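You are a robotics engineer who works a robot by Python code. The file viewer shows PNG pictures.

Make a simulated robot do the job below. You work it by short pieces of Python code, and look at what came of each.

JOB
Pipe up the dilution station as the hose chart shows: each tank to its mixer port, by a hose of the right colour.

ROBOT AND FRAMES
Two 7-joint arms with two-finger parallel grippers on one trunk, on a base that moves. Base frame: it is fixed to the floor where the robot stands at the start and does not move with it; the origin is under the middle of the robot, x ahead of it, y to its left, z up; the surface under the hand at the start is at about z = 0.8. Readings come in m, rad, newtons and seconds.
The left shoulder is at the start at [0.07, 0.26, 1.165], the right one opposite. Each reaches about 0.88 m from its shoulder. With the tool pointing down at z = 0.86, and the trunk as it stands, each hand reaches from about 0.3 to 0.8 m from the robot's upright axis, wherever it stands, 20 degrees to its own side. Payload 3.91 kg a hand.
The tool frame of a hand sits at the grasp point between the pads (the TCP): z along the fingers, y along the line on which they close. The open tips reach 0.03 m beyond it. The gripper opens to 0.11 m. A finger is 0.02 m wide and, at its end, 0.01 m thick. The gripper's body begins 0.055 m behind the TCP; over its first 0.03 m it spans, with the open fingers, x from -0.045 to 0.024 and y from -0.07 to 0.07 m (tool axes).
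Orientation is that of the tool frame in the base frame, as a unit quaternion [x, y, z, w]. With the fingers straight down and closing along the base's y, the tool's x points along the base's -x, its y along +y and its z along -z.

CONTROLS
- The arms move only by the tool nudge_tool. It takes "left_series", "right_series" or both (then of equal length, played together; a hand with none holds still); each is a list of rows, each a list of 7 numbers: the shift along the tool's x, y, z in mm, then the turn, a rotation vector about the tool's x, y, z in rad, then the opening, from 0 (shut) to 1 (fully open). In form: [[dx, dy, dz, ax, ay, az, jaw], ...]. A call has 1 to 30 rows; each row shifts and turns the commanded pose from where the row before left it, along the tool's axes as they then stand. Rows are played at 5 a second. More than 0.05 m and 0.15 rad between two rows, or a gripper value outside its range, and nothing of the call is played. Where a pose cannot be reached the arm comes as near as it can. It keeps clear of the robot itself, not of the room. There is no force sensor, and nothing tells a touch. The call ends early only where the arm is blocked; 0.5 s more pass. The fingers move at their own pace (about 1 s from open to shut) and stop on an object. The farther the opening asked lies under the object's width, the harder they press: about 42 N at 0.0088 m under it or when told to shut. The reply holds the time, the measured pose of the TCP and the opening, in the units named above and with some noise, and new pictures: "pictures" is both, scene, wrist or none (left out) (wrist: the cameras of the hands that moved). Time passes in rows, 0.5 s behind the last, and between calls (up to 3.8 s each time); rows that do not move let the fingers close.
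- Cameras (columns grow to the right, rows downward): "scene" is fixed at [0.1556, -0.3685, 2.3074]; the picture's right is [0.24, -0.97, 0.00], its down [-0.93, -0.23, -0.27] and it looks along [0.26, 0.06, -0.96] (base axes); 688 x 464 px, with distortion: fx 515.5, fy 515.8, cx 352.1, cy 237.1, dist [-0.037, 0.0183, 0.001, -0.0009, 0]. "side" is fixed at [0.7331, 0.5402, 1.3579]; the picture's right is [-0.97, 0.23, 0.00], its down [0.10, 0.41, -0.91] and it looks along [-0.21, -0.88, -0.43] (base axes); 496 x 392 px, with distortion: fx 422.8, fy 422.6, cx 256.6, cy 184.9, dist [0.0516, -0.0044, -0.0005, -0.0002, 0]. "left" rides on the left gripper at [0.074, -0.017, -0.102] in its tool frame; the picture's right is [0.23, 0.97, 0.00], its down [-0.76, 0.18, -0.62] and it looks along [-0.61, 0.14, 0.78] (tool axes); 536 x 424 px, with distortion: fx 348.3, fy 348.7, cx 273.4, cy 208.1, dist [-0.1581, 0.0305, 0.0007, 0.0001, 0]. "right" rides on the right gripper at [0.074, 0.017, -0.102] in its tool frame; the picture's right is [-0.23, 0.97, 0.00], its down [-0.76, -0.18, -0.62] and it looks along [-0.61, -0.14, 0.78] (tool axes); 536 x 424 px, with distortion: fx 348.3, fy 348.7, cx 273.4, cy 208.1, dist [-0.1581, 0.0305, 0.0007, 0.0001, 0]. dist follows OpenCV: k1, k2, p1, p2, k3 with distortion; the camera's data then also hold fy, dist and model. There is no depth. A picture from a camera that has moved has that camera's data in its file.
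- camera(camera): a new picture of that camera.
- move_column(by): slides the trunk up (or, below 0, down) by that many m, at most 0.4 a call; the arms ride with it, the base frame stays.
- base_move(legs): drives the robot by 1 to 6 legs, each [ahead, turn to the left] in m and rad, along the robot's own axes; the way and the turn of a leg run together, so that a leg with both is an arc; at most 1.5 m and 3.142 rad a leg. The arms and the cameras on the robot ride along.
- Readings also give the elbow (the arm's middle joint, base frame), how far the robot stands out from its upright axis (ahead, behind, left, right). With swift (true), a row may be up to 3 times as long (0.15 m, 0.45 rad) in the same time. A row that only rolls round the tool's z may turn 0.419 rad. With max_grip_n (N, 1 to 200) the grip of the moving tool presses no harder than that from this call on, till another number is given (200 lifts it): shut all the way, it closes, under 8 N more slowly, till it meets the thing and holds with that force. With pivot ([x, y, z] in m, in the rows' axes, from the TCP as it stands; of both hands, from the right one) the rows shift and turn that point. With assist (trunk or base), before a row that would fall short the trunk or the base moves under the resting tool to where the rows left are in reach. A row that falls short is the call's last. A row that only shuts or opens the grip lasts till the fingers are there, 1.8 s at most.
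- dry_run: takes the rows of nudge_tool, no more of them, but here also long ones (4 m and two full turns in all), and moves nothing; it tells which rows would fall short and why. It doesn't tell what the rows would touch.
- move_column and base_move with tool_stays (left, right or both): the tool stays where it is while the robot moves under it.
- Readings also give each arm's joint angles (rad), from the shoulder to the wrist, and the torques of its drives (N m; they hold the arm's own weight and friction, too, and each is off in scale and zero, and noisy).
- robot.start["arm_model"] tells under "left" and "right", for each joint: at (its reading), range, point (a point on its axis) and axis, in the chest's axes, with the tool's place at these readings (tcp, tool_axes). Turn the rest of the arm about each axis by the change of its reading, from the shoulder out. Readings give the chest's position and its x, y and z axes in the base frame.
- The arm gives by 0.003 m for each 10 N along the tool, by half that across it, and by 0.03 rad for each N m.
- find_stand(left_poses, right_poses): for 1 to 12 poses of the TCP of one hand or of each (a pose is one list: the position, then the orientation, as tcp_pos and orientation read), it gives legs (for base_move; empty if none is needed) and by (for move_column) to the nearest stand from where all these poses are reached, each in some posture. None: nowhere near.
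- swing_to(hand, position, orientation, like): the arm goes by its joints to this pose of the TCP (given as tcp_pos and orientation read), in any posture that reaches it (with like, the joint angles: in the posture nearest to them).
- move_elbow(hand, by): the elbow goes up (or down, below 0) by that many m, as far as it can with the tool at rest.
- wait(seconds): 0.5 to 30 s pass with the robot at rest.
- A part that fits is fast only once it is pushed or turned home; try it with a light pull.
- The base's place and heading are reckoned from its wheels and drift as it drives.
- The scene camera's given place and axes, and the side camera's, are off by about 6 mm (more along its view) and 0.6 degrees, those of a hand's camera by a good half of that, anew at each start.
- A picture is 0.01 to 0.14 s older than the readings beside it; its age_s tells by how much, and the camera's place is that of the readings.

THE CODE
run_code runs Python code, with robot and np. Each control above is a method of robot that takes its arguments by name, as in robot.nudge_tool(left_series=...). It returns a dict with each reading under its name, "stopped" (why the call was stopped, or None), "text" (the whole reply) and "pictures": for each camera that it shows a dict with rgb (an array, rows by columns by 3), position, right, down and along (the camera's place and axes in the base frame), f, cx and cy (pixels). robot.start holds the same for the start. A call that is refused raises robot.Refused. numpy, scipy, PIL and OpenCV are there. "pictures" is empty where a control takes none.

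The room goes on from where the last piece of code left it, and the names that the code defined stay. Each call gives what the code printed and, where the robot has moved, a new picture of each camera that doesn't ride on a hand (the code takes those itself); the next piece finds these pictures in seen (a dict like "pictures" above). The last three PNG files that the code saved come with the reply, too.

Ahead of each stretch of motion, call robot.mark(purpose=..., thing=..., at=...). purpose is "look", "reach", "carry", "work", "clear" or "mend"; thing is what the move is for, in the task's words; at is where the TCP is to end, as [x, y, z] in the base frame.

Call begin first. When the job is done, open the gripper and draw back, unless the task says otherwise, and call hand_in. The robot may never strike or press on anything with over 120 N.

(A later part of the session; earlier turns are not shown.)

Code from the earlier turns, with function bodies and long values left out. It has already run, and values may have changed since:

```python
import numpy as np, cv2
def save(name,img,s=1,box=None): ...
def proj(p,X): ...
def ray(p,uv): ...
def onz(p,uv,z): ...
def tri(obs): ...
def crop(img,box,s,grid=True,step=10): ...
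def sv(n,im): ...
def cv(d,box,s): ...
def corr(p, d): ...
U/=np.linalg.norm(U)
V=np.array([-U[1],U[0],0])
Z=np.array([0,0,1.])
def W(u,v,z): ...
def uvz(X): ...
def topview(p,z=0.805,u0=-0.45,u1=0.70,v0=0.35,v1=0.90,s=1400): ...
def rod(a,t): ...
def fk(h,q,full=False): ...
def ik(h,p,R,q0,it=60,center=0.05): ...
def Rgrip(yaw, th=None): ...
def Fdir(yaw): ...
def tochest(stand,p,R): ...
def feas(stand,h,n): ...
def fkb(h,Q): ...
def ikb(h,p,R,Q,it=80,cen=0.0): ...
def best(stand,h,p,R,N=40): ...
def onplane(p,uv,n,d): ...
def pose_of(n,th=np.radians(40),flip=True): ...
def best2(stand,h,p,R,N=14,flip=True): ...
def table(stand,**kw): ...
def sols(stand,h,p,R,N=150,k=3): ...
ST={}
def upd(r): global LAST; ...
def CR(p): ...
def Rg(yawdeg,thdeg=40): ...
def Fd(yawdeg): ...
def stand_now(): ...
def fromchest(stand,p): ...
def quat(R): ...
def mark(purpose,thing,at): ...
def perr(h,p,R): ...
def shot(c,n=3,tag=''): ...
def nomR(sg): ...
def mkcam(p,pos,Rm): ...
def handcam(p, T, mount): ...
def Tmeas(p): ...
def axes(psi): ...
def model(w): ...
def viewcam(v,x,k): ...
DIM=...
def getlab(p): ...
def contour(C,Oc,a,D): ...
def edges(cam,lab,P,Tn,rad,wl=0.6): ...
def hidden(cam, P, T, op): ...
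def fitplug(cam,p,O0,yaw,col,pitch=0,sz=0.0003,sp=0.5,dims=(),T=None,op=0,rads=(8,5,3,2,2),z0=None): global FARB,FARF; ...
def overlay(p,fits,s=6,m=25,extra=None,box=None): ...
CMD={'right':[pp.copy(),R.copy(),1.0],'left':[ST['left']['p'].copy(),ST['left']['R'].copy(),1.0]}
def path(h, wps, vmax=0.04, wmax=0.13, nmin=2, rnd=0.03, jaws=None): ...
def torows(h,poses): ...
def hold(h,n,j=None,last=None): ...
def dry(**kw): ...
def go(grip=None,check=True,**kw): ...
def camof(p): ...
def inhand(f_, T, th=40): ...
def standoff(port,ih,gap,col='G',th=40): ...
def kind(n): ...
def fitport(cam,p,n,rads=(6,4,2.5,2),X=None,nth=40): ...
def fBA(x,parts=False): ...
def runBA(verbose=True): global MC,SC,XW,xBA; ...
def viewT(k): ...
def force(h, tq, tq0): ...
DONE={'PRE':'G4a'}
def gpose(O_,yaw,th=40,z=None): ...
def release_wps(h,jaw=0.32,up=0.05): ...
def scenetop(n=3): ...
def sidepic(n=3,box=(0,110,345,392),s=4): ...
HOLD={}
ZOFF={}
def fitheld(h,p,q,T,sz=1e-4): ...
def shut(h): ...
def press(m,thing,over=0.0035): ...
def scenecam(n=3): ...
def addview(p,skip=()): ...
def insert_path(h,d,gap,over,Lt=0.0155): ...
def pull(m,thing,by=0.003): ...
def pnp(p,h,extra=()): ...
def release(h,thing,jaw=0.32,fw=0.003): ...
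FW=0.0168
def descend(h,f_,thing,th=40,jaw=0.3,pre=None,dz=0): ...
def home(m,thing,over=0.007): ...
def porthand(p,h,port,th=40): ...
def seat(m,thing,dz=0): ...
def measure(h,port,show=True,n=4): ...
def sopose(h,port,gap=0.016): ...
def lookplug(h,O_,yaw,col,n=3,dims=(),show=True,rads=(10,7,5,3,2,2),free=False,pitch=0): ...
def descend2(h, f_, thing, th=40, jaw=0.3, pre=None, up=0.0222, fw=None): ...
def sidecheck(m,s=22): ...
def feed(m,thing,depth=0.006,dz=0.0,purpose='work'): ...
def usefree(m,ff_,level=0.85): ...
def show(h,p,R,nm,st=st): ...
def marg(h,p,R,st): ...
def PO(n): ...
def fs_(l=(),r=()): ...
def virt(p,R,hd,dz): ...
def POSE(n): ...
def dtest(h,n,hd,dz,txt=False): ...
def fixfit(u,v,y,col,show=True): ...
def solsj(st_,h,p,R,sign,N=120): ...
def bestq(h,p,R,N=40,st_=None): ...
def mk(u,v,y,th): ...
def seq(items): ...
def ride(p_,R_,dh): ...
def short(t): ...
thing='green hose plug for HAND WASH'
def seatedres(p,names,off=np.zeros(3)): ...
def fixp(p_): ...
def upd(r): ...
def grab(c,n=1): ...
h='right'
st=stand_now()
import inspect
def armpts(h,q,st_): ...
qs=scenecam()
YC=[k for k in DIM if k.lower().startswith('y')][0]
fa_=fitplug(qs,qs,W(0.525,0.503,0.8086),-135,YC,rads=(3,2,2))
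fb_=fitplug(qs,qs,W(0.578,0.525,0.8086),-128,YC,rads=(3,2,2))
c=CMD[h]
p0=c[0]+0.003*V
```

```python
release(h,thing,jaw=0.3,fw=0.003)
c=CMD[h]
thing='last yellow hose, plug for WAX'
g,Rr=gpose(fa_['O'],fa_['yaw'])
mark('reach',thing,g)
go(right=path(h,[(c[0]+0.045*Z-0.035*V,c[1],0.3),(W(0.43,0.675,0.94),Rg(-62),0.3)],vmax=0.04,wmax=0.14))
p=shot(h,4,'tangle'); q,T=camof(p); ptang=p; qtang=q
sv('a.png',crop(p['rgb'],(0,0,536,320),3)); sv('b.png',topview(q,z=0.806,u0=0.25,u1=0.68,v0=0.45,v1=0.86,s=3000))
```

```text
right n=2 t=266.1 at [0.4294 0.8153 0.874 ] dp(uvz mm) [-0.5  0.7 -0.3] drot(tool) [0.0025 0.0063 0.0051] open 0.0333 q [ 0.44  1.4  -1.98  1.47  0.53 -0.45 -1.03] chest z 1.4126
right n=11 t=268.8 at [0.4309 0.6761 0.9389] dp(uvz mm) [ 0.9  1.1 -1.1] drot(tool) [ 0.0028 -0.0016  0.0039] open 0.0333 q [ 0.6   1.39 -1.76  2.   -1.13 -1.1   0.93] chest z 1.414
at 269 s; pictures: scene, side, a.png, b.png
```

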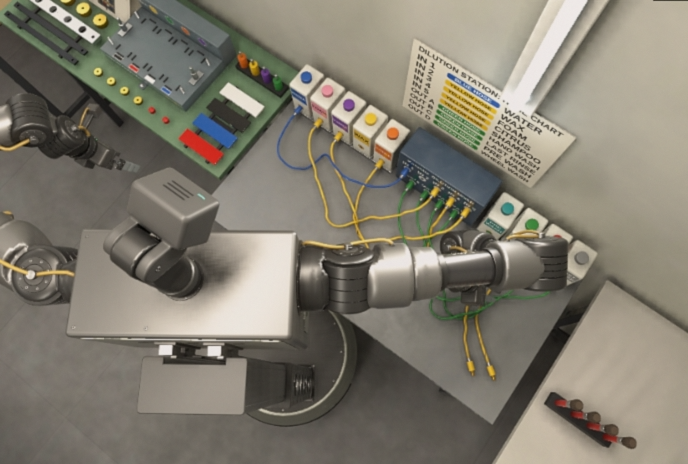

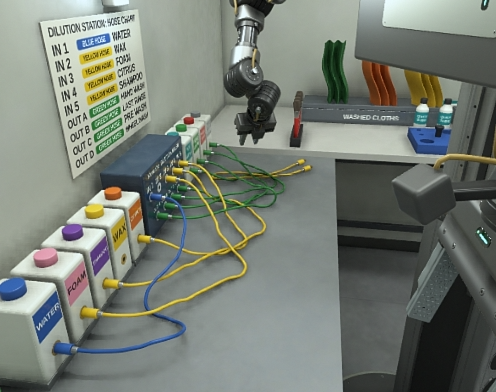

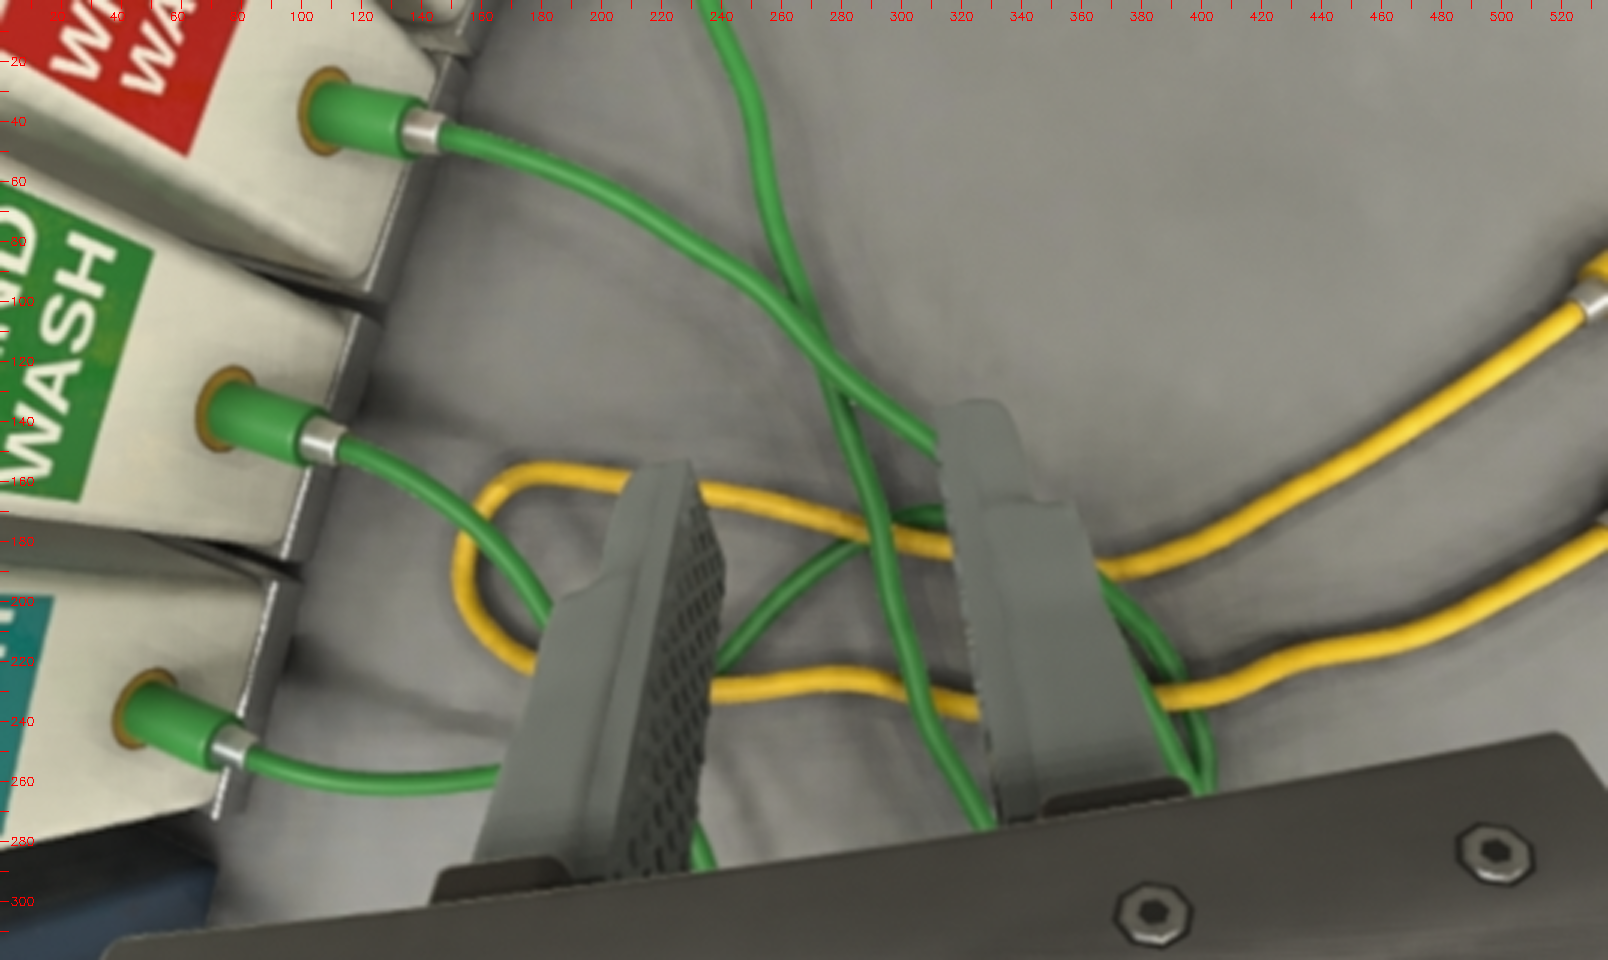

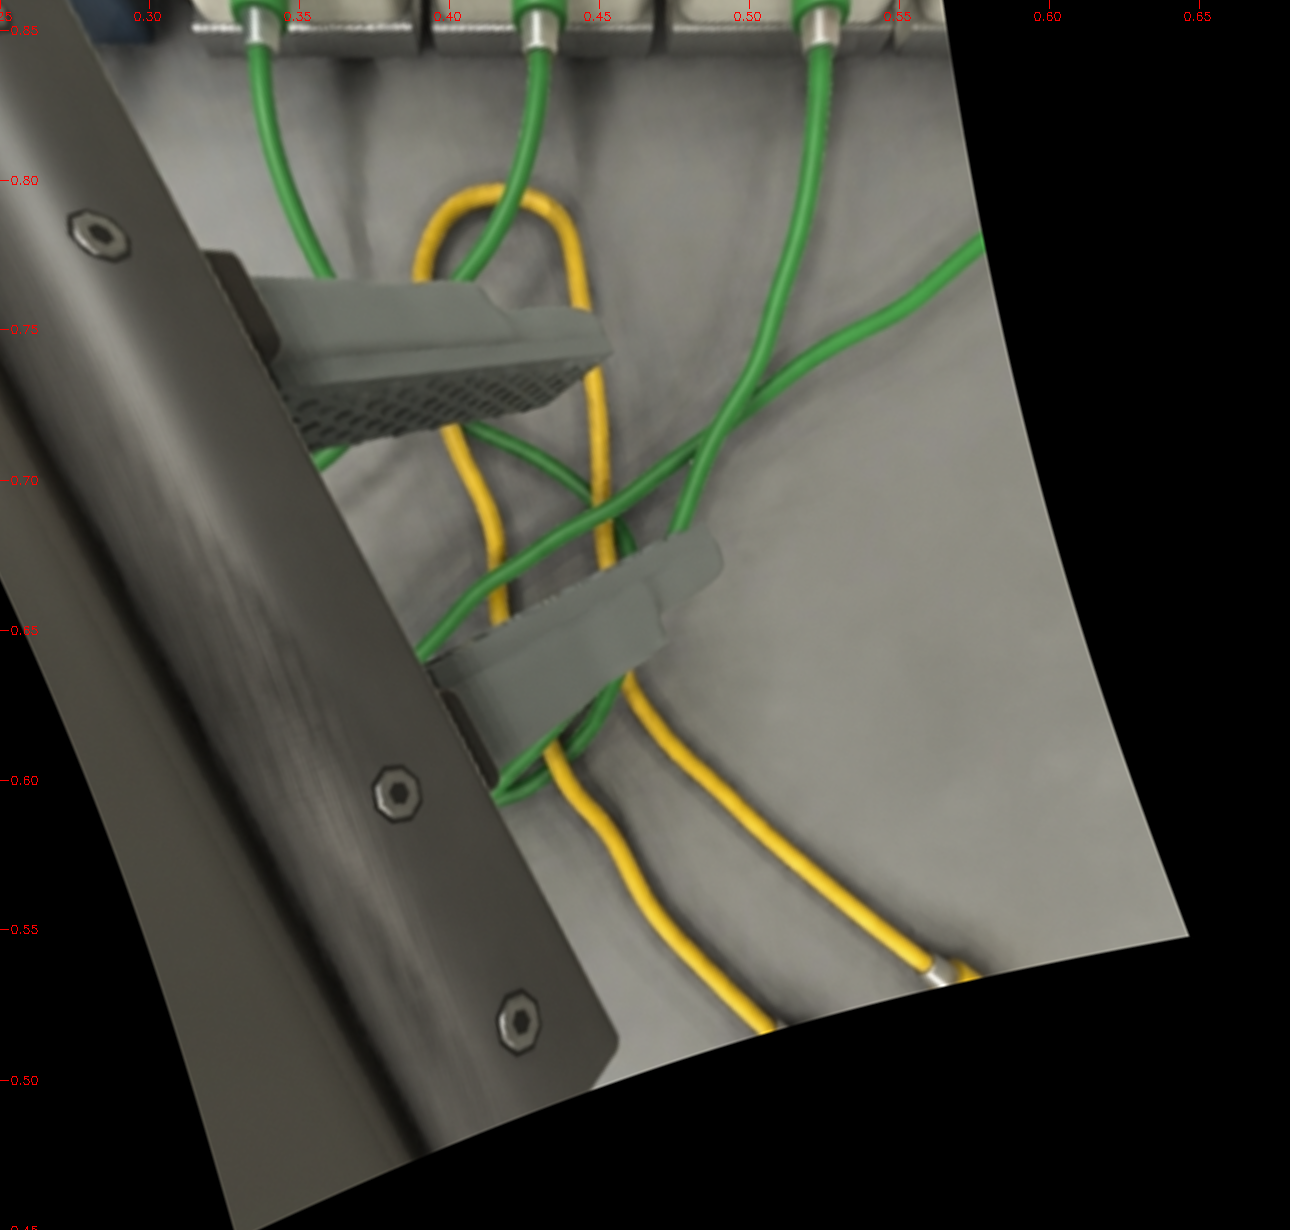

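```python
g,Rr=gpose(fa_['O'],fa_['yaw'])
mark('reach',thing,g)
go(right=path(h,[(g+0.06*Z,Rr,0.28)],vmax=0.04,wmax=0.14))
f_=lookplug(h,fa_['O'],fa_['yaw'],'Y')
```

```text
right n=11 t=271.5 at [0.5072 0.5141 0.8891] dp(uvz mm) [-1.7  0.  -2.1] drot(tool) [-0.0008 -0.0043 -0.0015] open 0.0303 q [ 0.31  1.38 -1.74  1.72 -0.89 -0.35  1.67] chest z 1.414
plug [0.5201 0.5031 0.8091] yaw -131.3 pitch -1.6 rms 0.19 used 61 T-cmd [-1.7  0.4 -2.6]
at 272 s; pictures: scene, side, a.png
```

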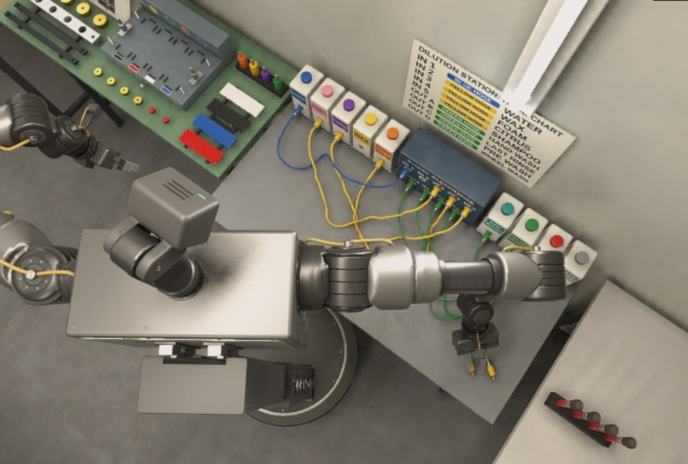

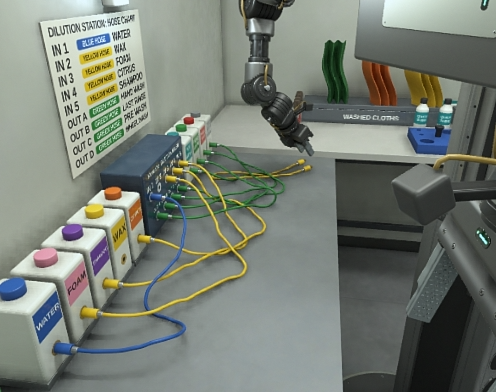

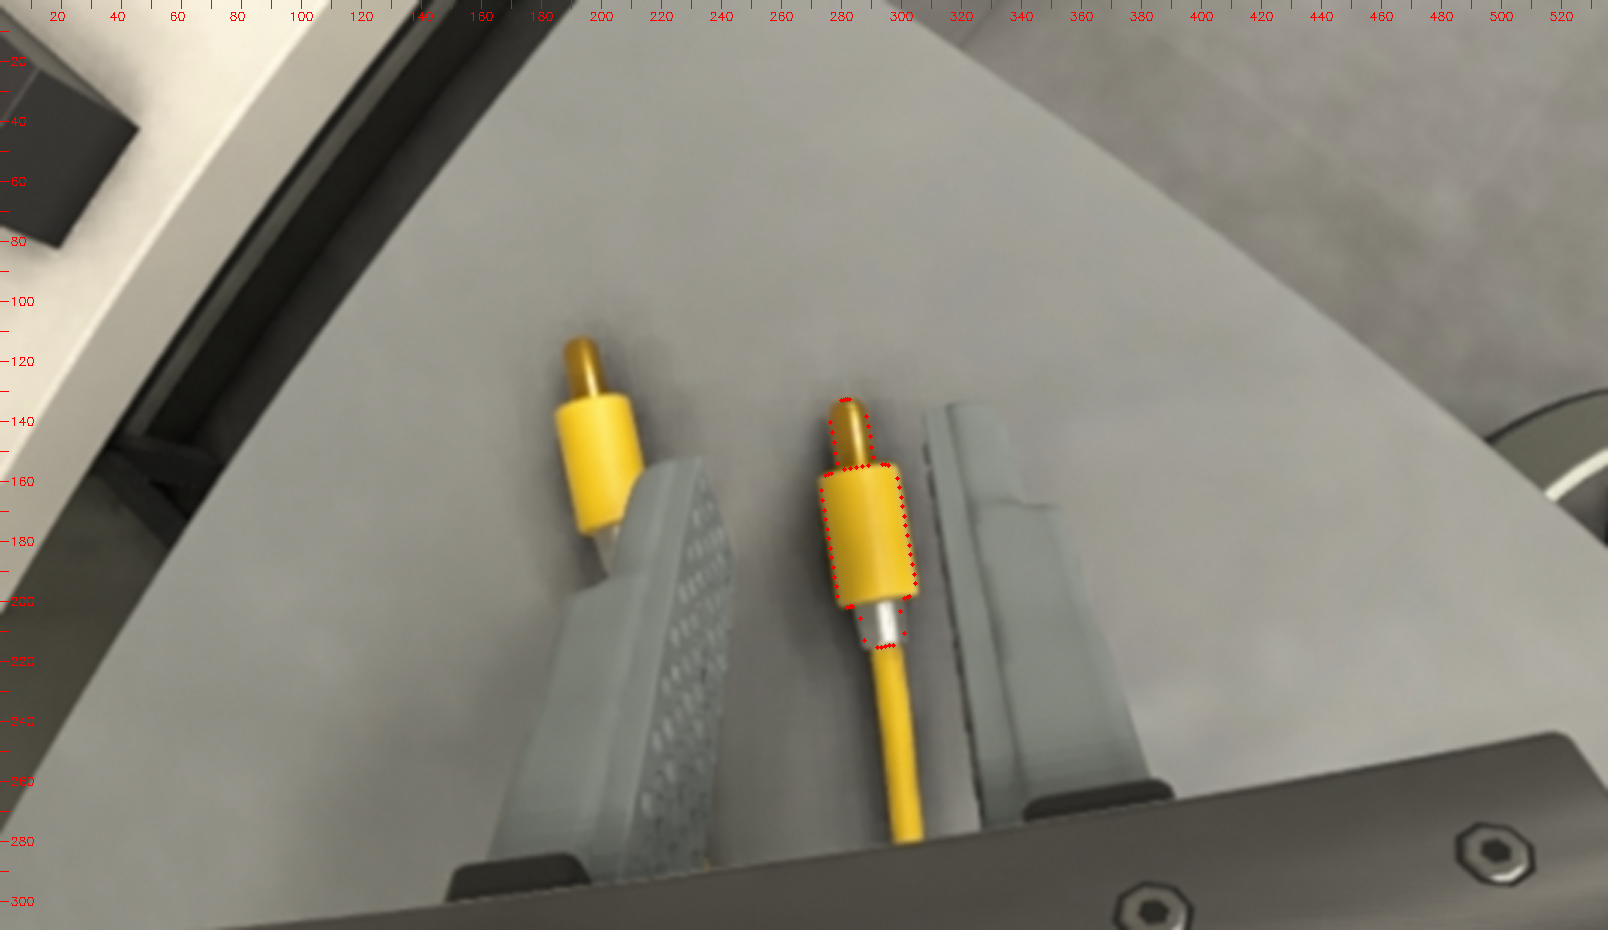

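```python
g,Rr=gpose(f_['O'],f_['yaw'])
def tryw(wps,**k):
    ps=[(w[0],w[1],0.28) for w in wps]
    return short(dry(right=ps))
base=[(g,Rr),(g+0.04*Z,Rr)]
tgW=standoff('WAX',np.array([FW,0,-0.023]),0.016,'Y')
opts={
'A':[(W(0.48,0.50,0.93),Rg(-80,25)),(W(0.40,0.50,0.94),Rg(0,10)),(W(0.22,0.48,0.92),Rg(75,30)),(W(0,0.48,0.88),Rg(80)),(W(-0.24,0.50,0.88),Rg(75))],
'B':[(W(0.48,0.50,0.93),Rg(-80,35)),(W(0.42,0.50,0.96),Rg(0,25)),(W(0.22,0.48,0.98),Rg(75,40)),(W(0,0.48,1.0),Rg(80,50)),(W(-0.30,0.46,1.05),Rg(85,60))],
'C':[(W(0.48,0.50,0.93),Rg(-80,30)),(W(0.42,0.50,0.96),Rg(0,15)),(W(0.22,0.48,0.97),Rg(75,35)),(W(0,0.48,0.98),Rg(85,50)),(W(-0.30,0.46,1.02),Rg(90,60))],
'D':[(W(0.48,0.50,0.93),Rg(-80,25)),(W(0.40,0.50,0.94),Rg(0,10)),(W(0.22,0.48,0.93),Rg(75,30)),(W(0,0.48,0.92),Rg(85,40)),(W(-0.32,0.46,0.95),Rg(90,50))],
'E':[(W(0.48,0.50,0.93),Rg(-80,25)),(W(0.40,0.50,0.94),Rg(0,10)),(W(0.22,0.50,0.96),Rg(75,30)),(W(0,0.52,1.0),Rg(85,50)),(W(-0.30,0.50,1.12),Rg(90,70))],
}
for k,o in opts.items():
    print(k,tryw(base+o),'|',tryw(base+o+[(W(-0.17,0.68,0.93),Rg(20)),(tgW+0.02*Z-0.02*V,Rg(0)),(tgW,Rg(0))]))
```

```text
A ok | ok
B row 7 (row 7: the arm would meet the robot's body; short by 0.125 m and 0.07 rad | row 7 (row 7: the arm would meet the robot's body; short by 0.125 m and 0.07 rad
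C ok | row 8 (row 8: joint 5, 7 at its end (1 is at the shoulder); short by 0.03 m and 0.14 rad
D ok | ok
E ok | row 8 (row 8: joint 5, 7 at its end (1 is at the shoulder); short by 0.074 m and 0.349 rad
at 272 s; pictures: scene, side
```

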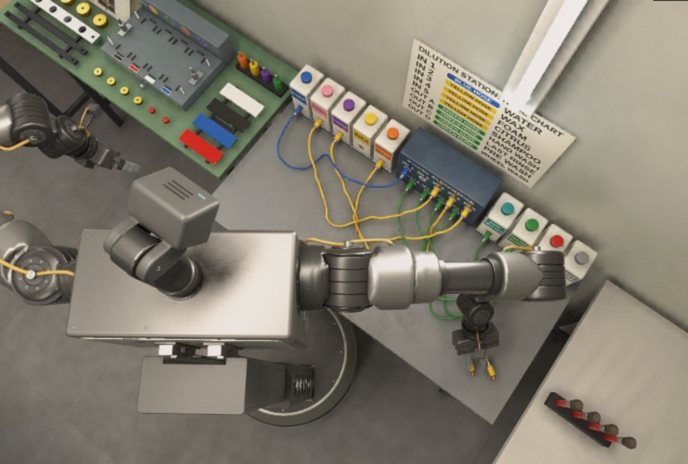

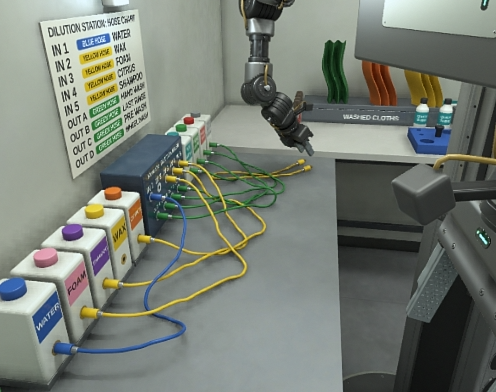

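```python
ZOFF['right']=-0.0028
f2=descend(h,f_,thing,jaw=0.28)
f3=shut(h)
sv('a.png',np.hstack([overlay(f2['p'],[f2],4,box=(190,60,370,270)),overlay(f3['p'],[f3],4,box=(190,60,370,270))]))
print(HOLD[h]['ih'],HOLD[h]['th'])
```

```text
right n=5 t=273.0 at [0.5092 0.5155 0.8318] dp(uvz mm) [ 0.   1.7 -2.2] drot(tool) [-0.0005 -0.0053 -0.0042] open 0.0303 q [ 0.31  1.24 -1.81  1.52 -0.81 -0.28  1.64] chest z 1.4126
straddle: size-based [ 16.4  -0.6 -21.9] [ 0.4 -1. ] rms 0.22 | table-based up -23.6
right n=1 t=274.0 at [0.5095 0.5155 0.832 ] dp(uvz mm) [ 0.3  1.7 -2. ] drot(tool) [-0.0005 -0.0053 -0.0042] open 0.0142 q [ 0.31  1.24 -1.81  1.52 -0.81 -0.28  1.64] chest z 1.4126
held [ 16.2   0.1 -22.5] [-1.2 -0.6] rms 0.16
[ 0.0162  0.     -0.0225] 40
at 274 s; pictures: scene, side, a.png
```

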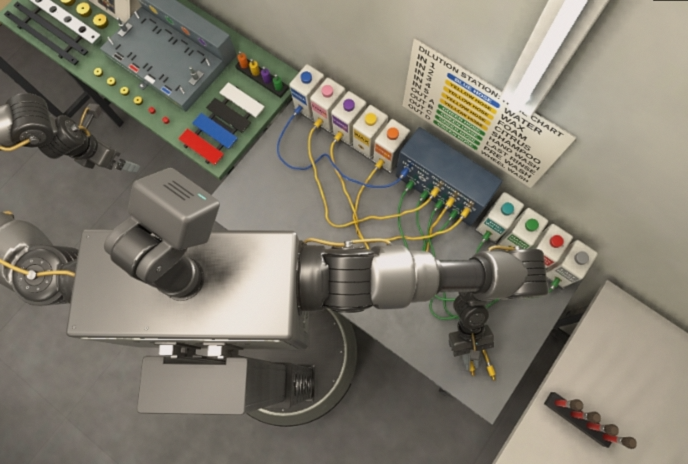

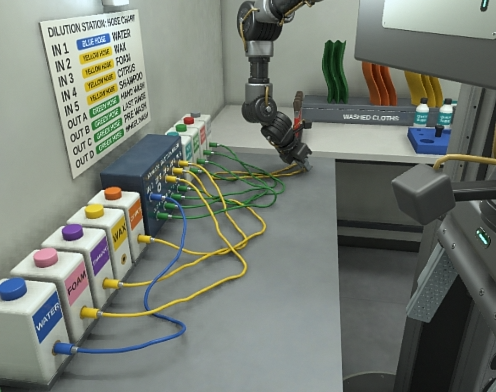

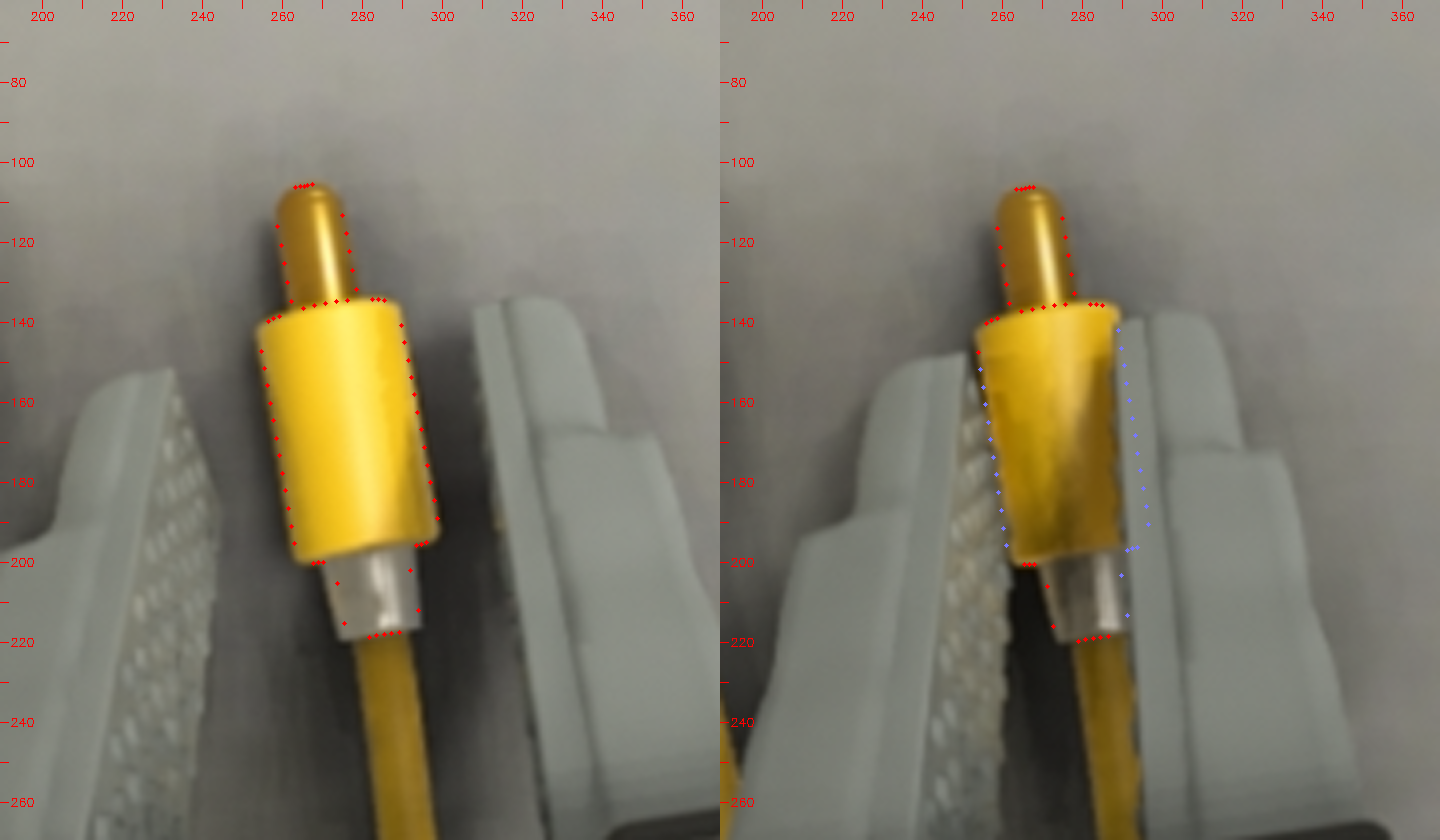

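```python
c=CMD[h]; tg,Rr=sopose(h,'WAX')
w1=[(c[0]+0.035*Z,c[1],0),(W(0.48,0.50,0.935),Rg(-80,28),0),(W(0.41,0.50,0.955),Rg(0,13),0),(W(0.22,0.48,0.94),Rg(75,30),0),(W(0.08,0.48,0.925),Rg(82,37),0)]
w2=[(W(-0.32,0.46,0.95),Rg(90,50),0)]
w3=[(W(-0.17,0.68,0.93),Rg(20),0),(tg+0.02*Z-0.02*V,Rr,0),(tg,Rr,0)]
print(short(dry(right=w1+w2+w3)))
ps=path(h,w1,vmax=0.044,wmax=0.142); print(len(ps)); 
if len(ps)<=30: print(short(dry(right=ps)))
else: print(short(dry(right=ps[:30])))
```

```text
ok
32
ok
at 274 s; pictures: scene, side
```

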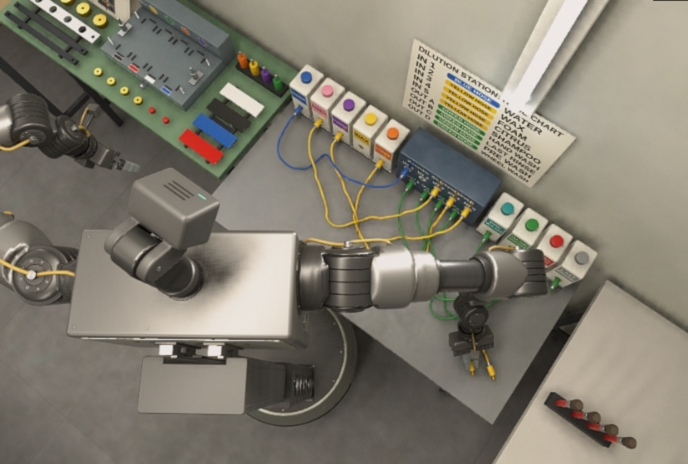

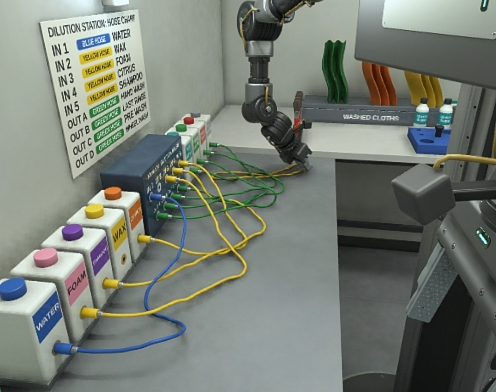

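```python
w1=[(c[0]+0.035*Z,Rg(-126,39),0),(W(0.48,0.50,0.935),Rg(-80,28),0),(W(0.41,0.50,0.955),Rg(0,14),0),(W(0.22,0.48,0.94),Rg(68,29),0),(W(0.13,0.48,0.93),Rg(78,34),0)]
print(short(dry(right=w1+w2+w3)))
ps=path(h,w1,vmax=0.045,wmax=0.142); print(len(ps))
rows=np.array(torows(h,ps)); print(np.linalg.norm(rows[:,:3],axis=1).max(),np.linalg.norm(rows[:,3:6],axis=1).max())
mark('carry',thing,tg)
go(right=ps)
qs=scenecam(); sv('b.png',topview(qs,z=0.81)); sv('c.png',sidepic(4,(140,110,380,290),6))
```

```text
ok
29
38.68596477370075 0.13973391339716254
right n=29 t=280.4 at [0.1316 0.4792 0.9293] dp(uvz mm) [ 1.6 -0.8 -0.7] drot(tool) [ 0.0023  0.0034 -0.0064] open 0.0142 q [ 0.09  1.14 -1.91  2.33  0.85 -0.57 -2.92] chest z 1.4126
at 280 s; pictures: scene, side, b.png, c.png
```

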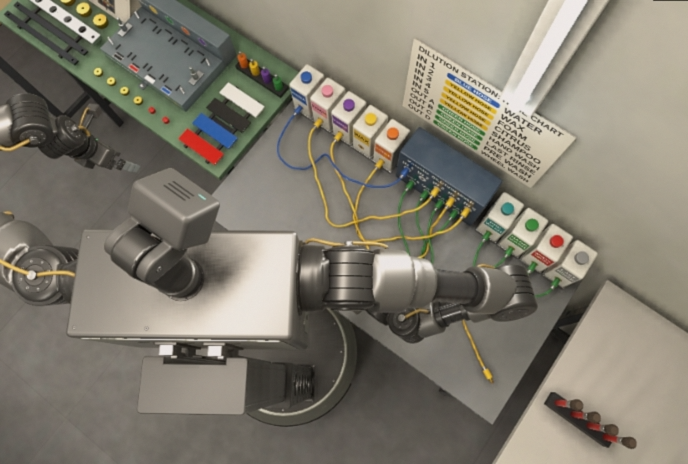

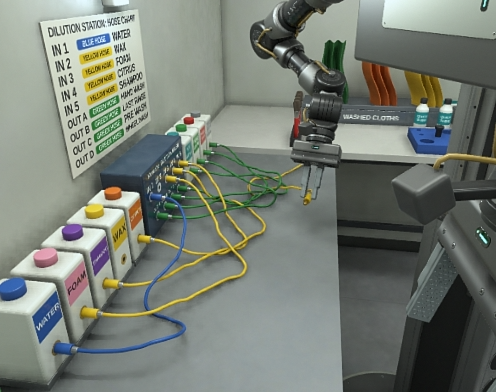

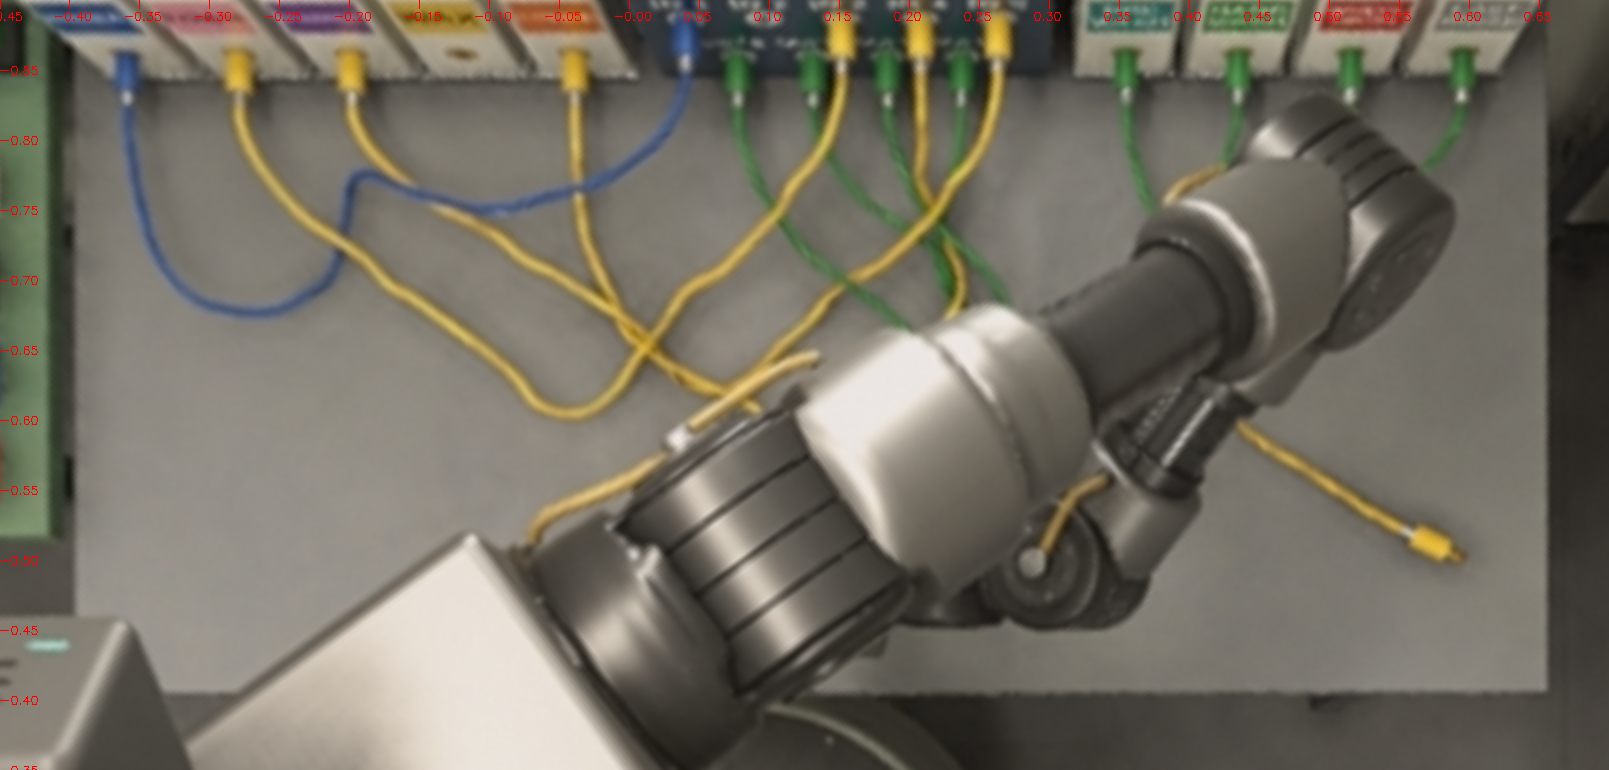

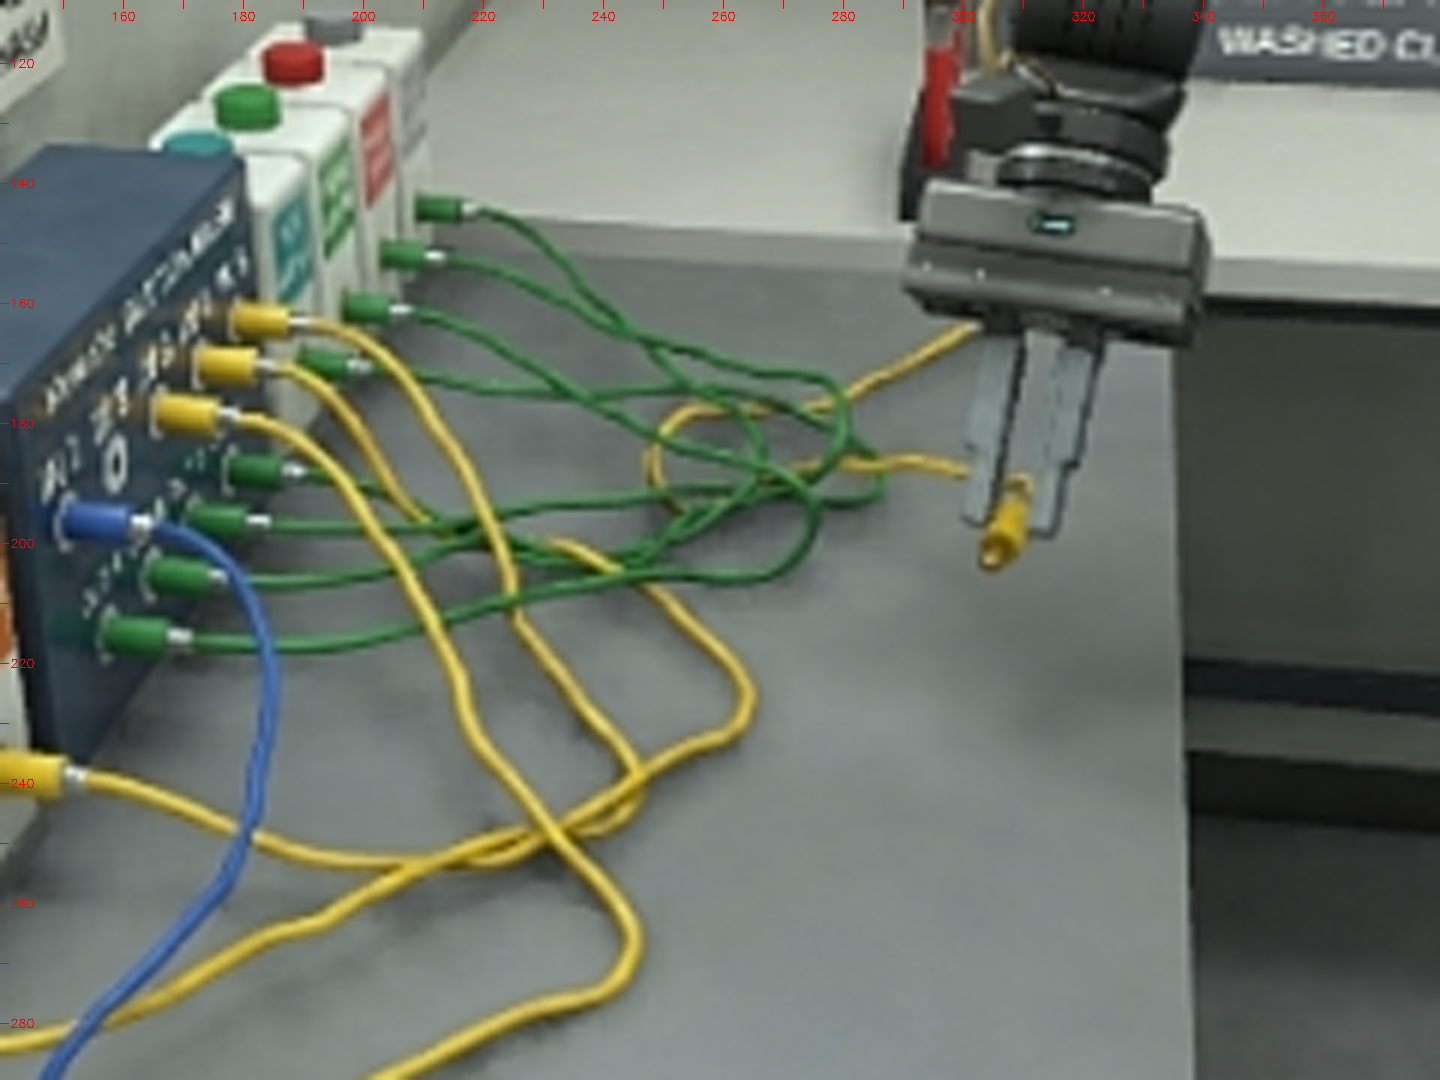

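```python
w2a=[(W(-0.19,0.467,0.945),Rg(87,45),0)]
print(short(dry(right=w2a+w2+w3)))
ps=path(h,w2a,vmax=0.035)
mark('carry',thing,tg)
go(right=ps)
qs=scenecam(); sv('b.png',topview(qs,z=0.81)); sv('c.png',sidepic(4,(140,110,380,290),6))
```

```text
ok
right n=11 t=283.0 at [-0.1913  0.4659  0.9468] dp(uvz mm) [-1.3 -1.1  1.8] drot(tool) [-0.0001 -0.0016  0.0009] open 0.0142 q [ 0.58  0.48 -1.78  2.08  0.29 -1.   -2.43] chest z 1.4141
at 283 s; pictures: scene, side, b.png, c.png
```

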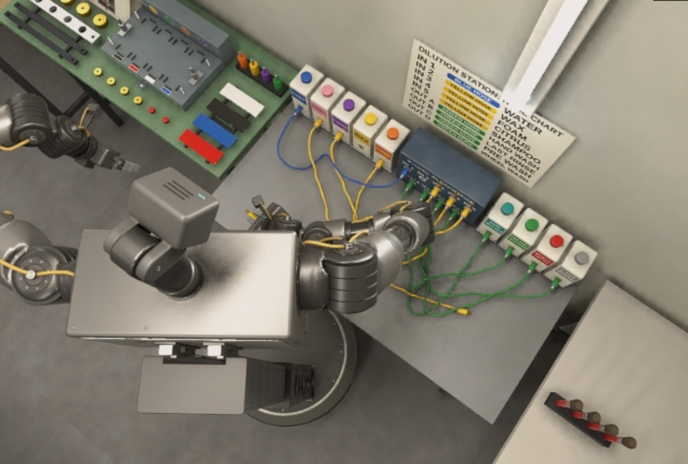

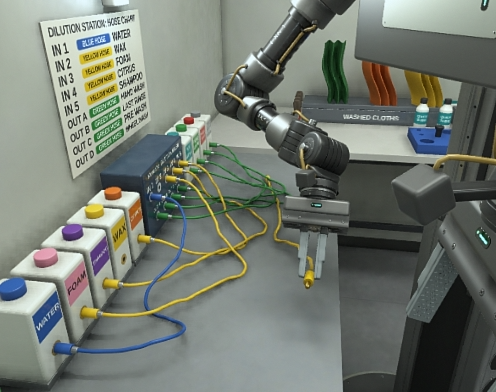

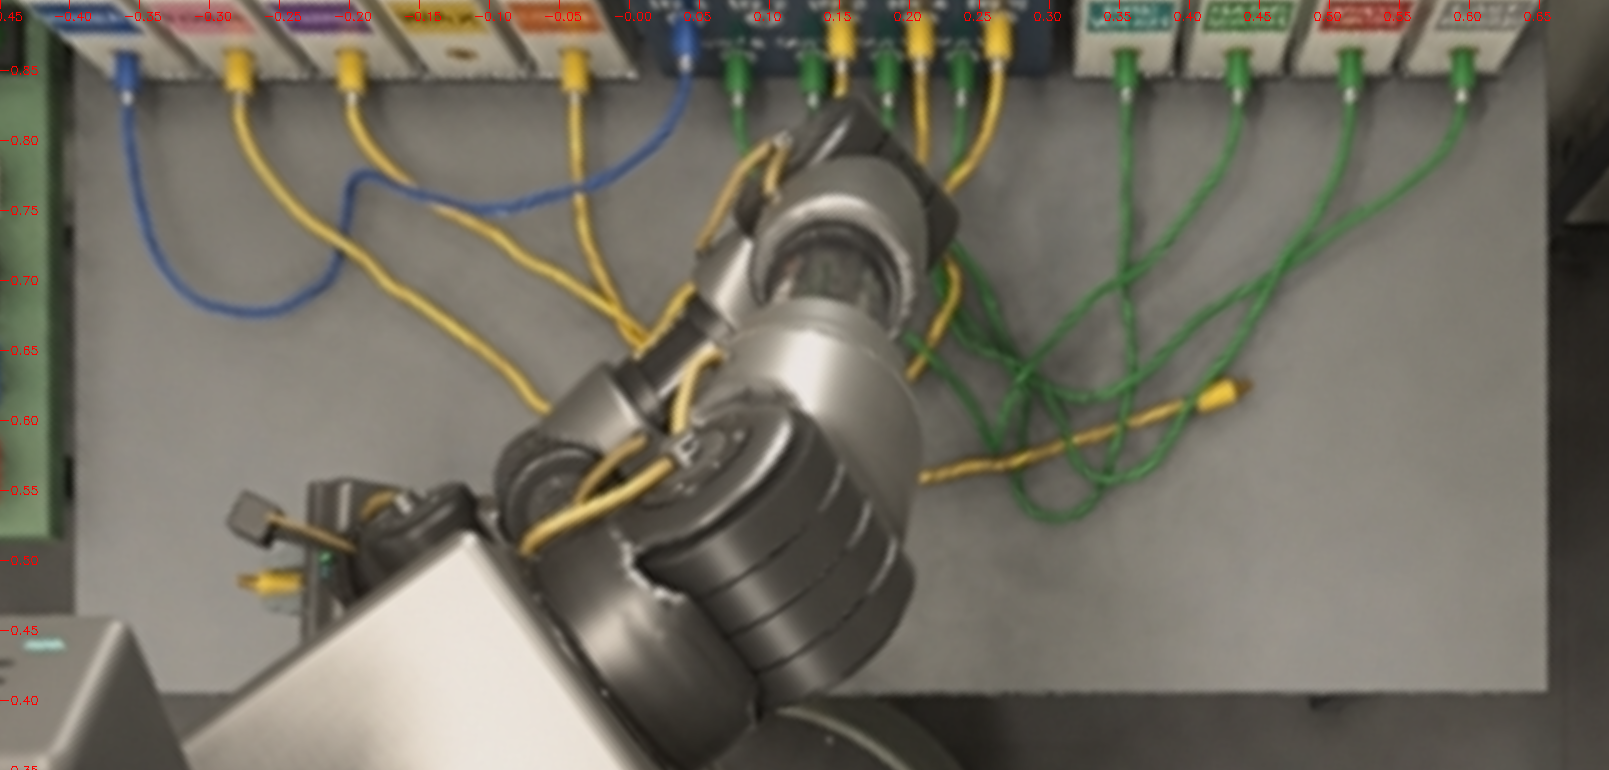

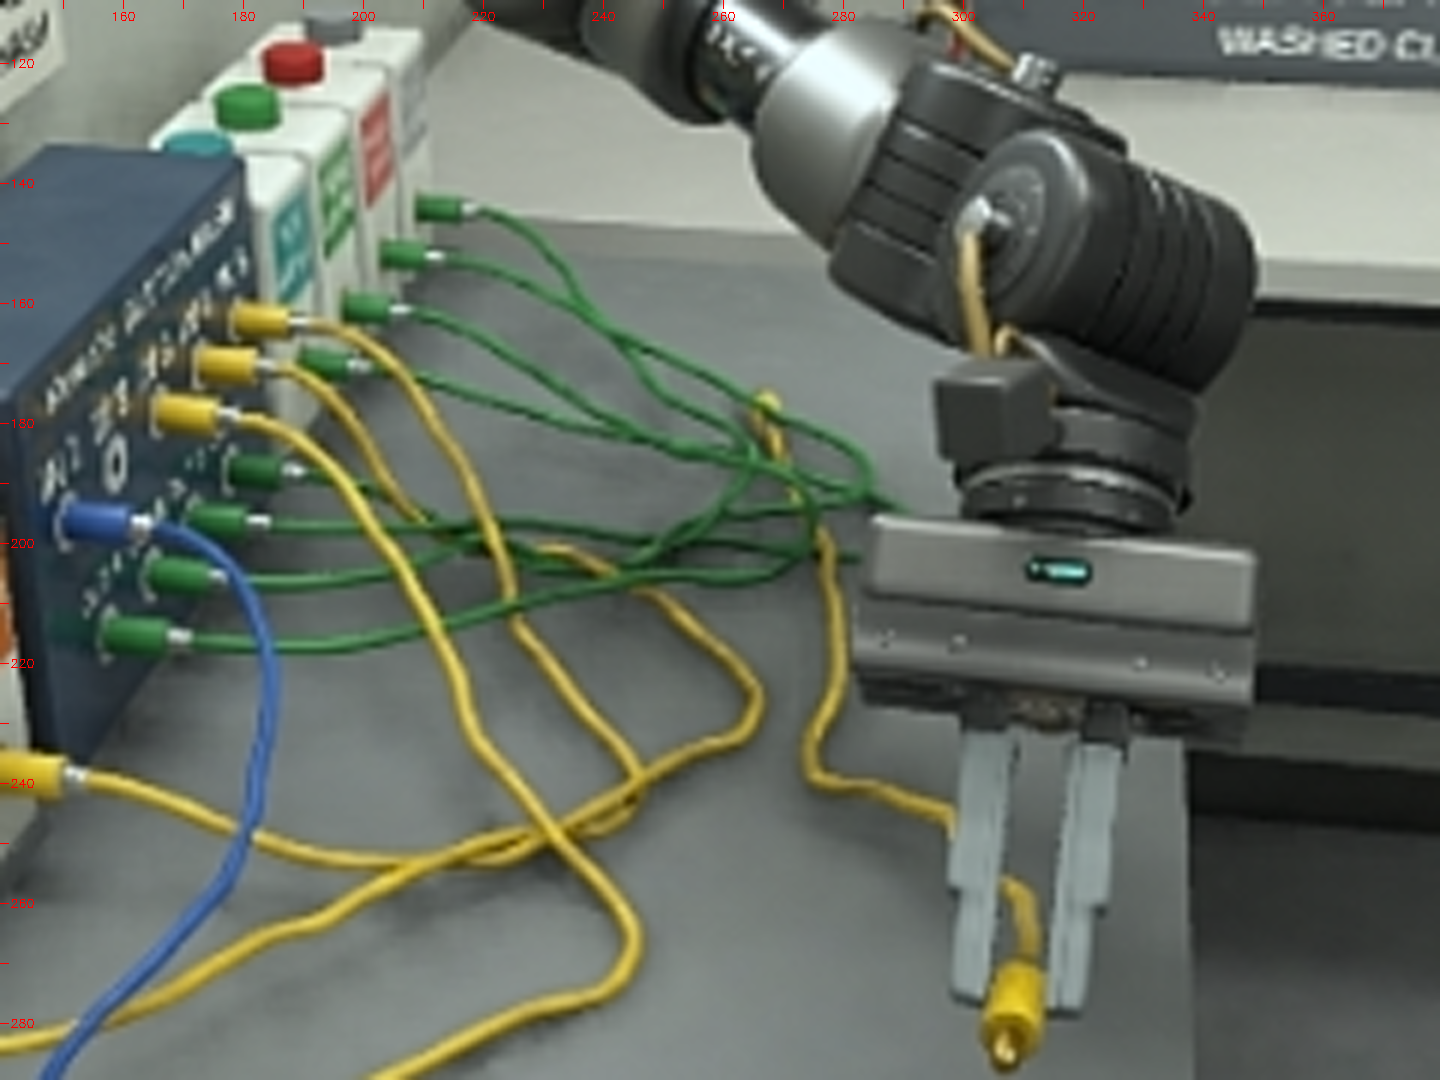

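```python
print('left',uvz(ST['left']['p']),np.round(uvz(ST['left']['R'][:,2]),2)); print(armpts('left',ST['left']['q'],st))
for far in [(W(-0.34,0.46,1.05),Rg(87,55),0),(W(-0.34,0.46,1.12),Rg(85,60),0),(W(-0.38,0.47,1.08),Rg(80,55),0),(W(-0.36,0.47,1.15),Rg(80,65),0),(W(-0.33,0.47,1.2),Rg(80,70),0)]:
    for mid in ([],[(W(-0.27,0.56,1.0),Rg(60,40),0)]):
        print(uvz(far[0]),len(mid),short(dry(right=[far]+mid+w3)))
for u_,v_ in [(0.1,0.53),(0.15,0.54),(0.2,0.55),(0.24,0.56)]:
    for y_ in (-95,-80,-65):
        g_,R_=gpose(W(u_,v_,0.808),y_); q_,m_=bestq(h,g_,R_); print(u_,v_,y_,None if q_ is None else np.round(q_,2),round(m_,2))
```

```text
left [-0.5285  0.3582  1.1207] [-0.02  0.25 -0.97]
[[-0.1925  0.1551  1.4143]
 [-0.2515  0.1131  1.4142]
 [-0.3639  0.0993  1.4243]
 [-0.63    0.0967  1.4405]
 [-0.5362  0.3028  1.3813]
 [-0.5221  0.3139  1.3059]
 [-0.5231  0.328   1.2528]
 [-0.5257  0.3625  1.1223]]
[-0.34  0.46  1.05] 0 ok
[-0.34  0.46  1.05] 1 ok
[-0.34  0.46  1.12] 0 ok
[-0.34  0.46  1.12] 1 ok
[-0.38  0.47  1.08] 0 ok
[-0.38  0.47  1.08] 1 ok
[-0.36  0.47  1.15] 0 ok
[-0.36  0.47  1.15] 1 ok
[-0.33  0.47  1.2 ] 0 row 1, 2, 3, 4 (row 1: joint 5, 7 at its end (1 is at the shoulder); short by 0.049 m and 0.07 rad
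[-0.33  0.47  1.2 ] 1 row 1, 2 (row 1: joint 5, 7 at its end (1 is at the shoulder); short by 0.049 m and 0.07 rad
0.1 0.53 -95 [ 0.99  0.15 -2.28  1.57 -1.36 -0.15  2.31] 0.11
0.1 0.53 -80 [ 0.98  0.05 -2.38  1.6  -1.4  -0.23  2.27] 0.07
0.1 0.53 -65 [ 0.95 -0.05 -2.47  1.65 -1.45 -0.33  2.23] 0.02
0.15 0.54 -95 [ 0.96  0.28 -2.28  1.65 -1.35 -0.25  2.3 ] 0.11
0.15 0.54 -80 [ 0.95  0.17 -2.38  1.69 -1.4  -0.34  2.27] 0.07
0.15 0.54 -65 [ 0.93  0.06 -2.49  1.73 -1.45 -0.44  2.26] 0.01
0.2 0.55 -95 [ 0.93  0.41 -2.27  1.71 -1.35 -0.35  2.25] 0.11
0.2 0.55 -80 [ 0.92  0.29 -2.38  1.75 -1.4  -0.45  2.25] 0.06
0.2 0.55 -65 [-0.11  0.67 -1.06  1.9   0.05 -1.93 -0.35] 0.08
0.24 0.56 -95 [ 0.89  0.52 -2.24  1.73 -1.35 -0.43  2.18] 0.11
0.24 0.56 -80 [-0.33  0.59 -0.62  1.88 -0.04 -1.91 -0.38] 0.1
0.24 0.56 -65 [-0.14  0.76 -1.08  1.92  0.15 -1.85 -0.4 ] 0.16
at 283 s; pictures: scene, side
```

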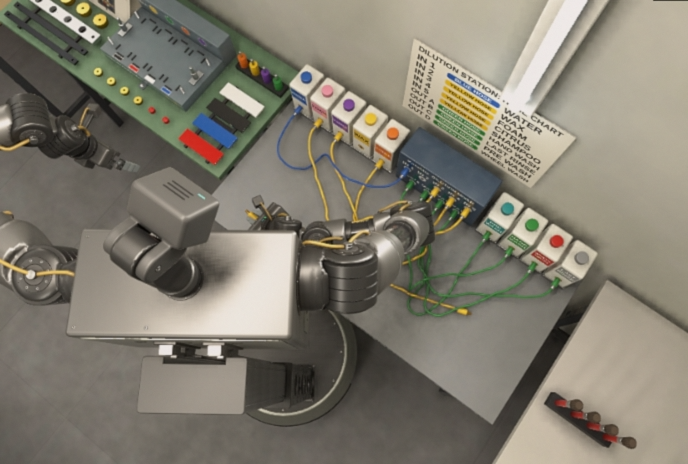

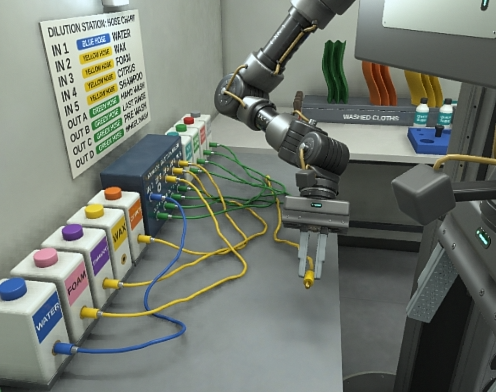

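```python
far=[(W(-0.28,0.47,0.99),Rg(85,51),0),(W(-0.36,0.48,1.12),Rg(80,60),0)]
ps=path(h,far,vmax=0.03)
mark('carry',thing,tg)
tq0=np.array(LAST[h+'_joint torques'])
r=go(right=ps)
qs=scenecam(); sv('b.png',topview(qs,z=0.81)); sv('c.png',sidepic(4,(140,110,380,290),6))
p=shot(h,3,'x'); q,T=camof(p); fx=fitheld(h,p,q,T); print(inhand(fx,T,40),fx['rms'])
```

```text
right n=10 t=285.5 at [-0.3615  0.4799  1.1238] dp(uvz mm) [-1.5 -0.1  3.8] drot(tool) [-0.0018  0.0082 -0.0023] open 0.0142 q [ 0.79  0.14 -1.49  2.03  0.11 -1.23 -2.25] chest z 1.4141
(array([ 16.354 ,  -0.0412, -23.5069]), np.float64(-2.0437792827434165), np.float64(0.06904647044244867)) 0.15812072105279087
at 287 s; pictures: scene, side, b.png, c.png
```

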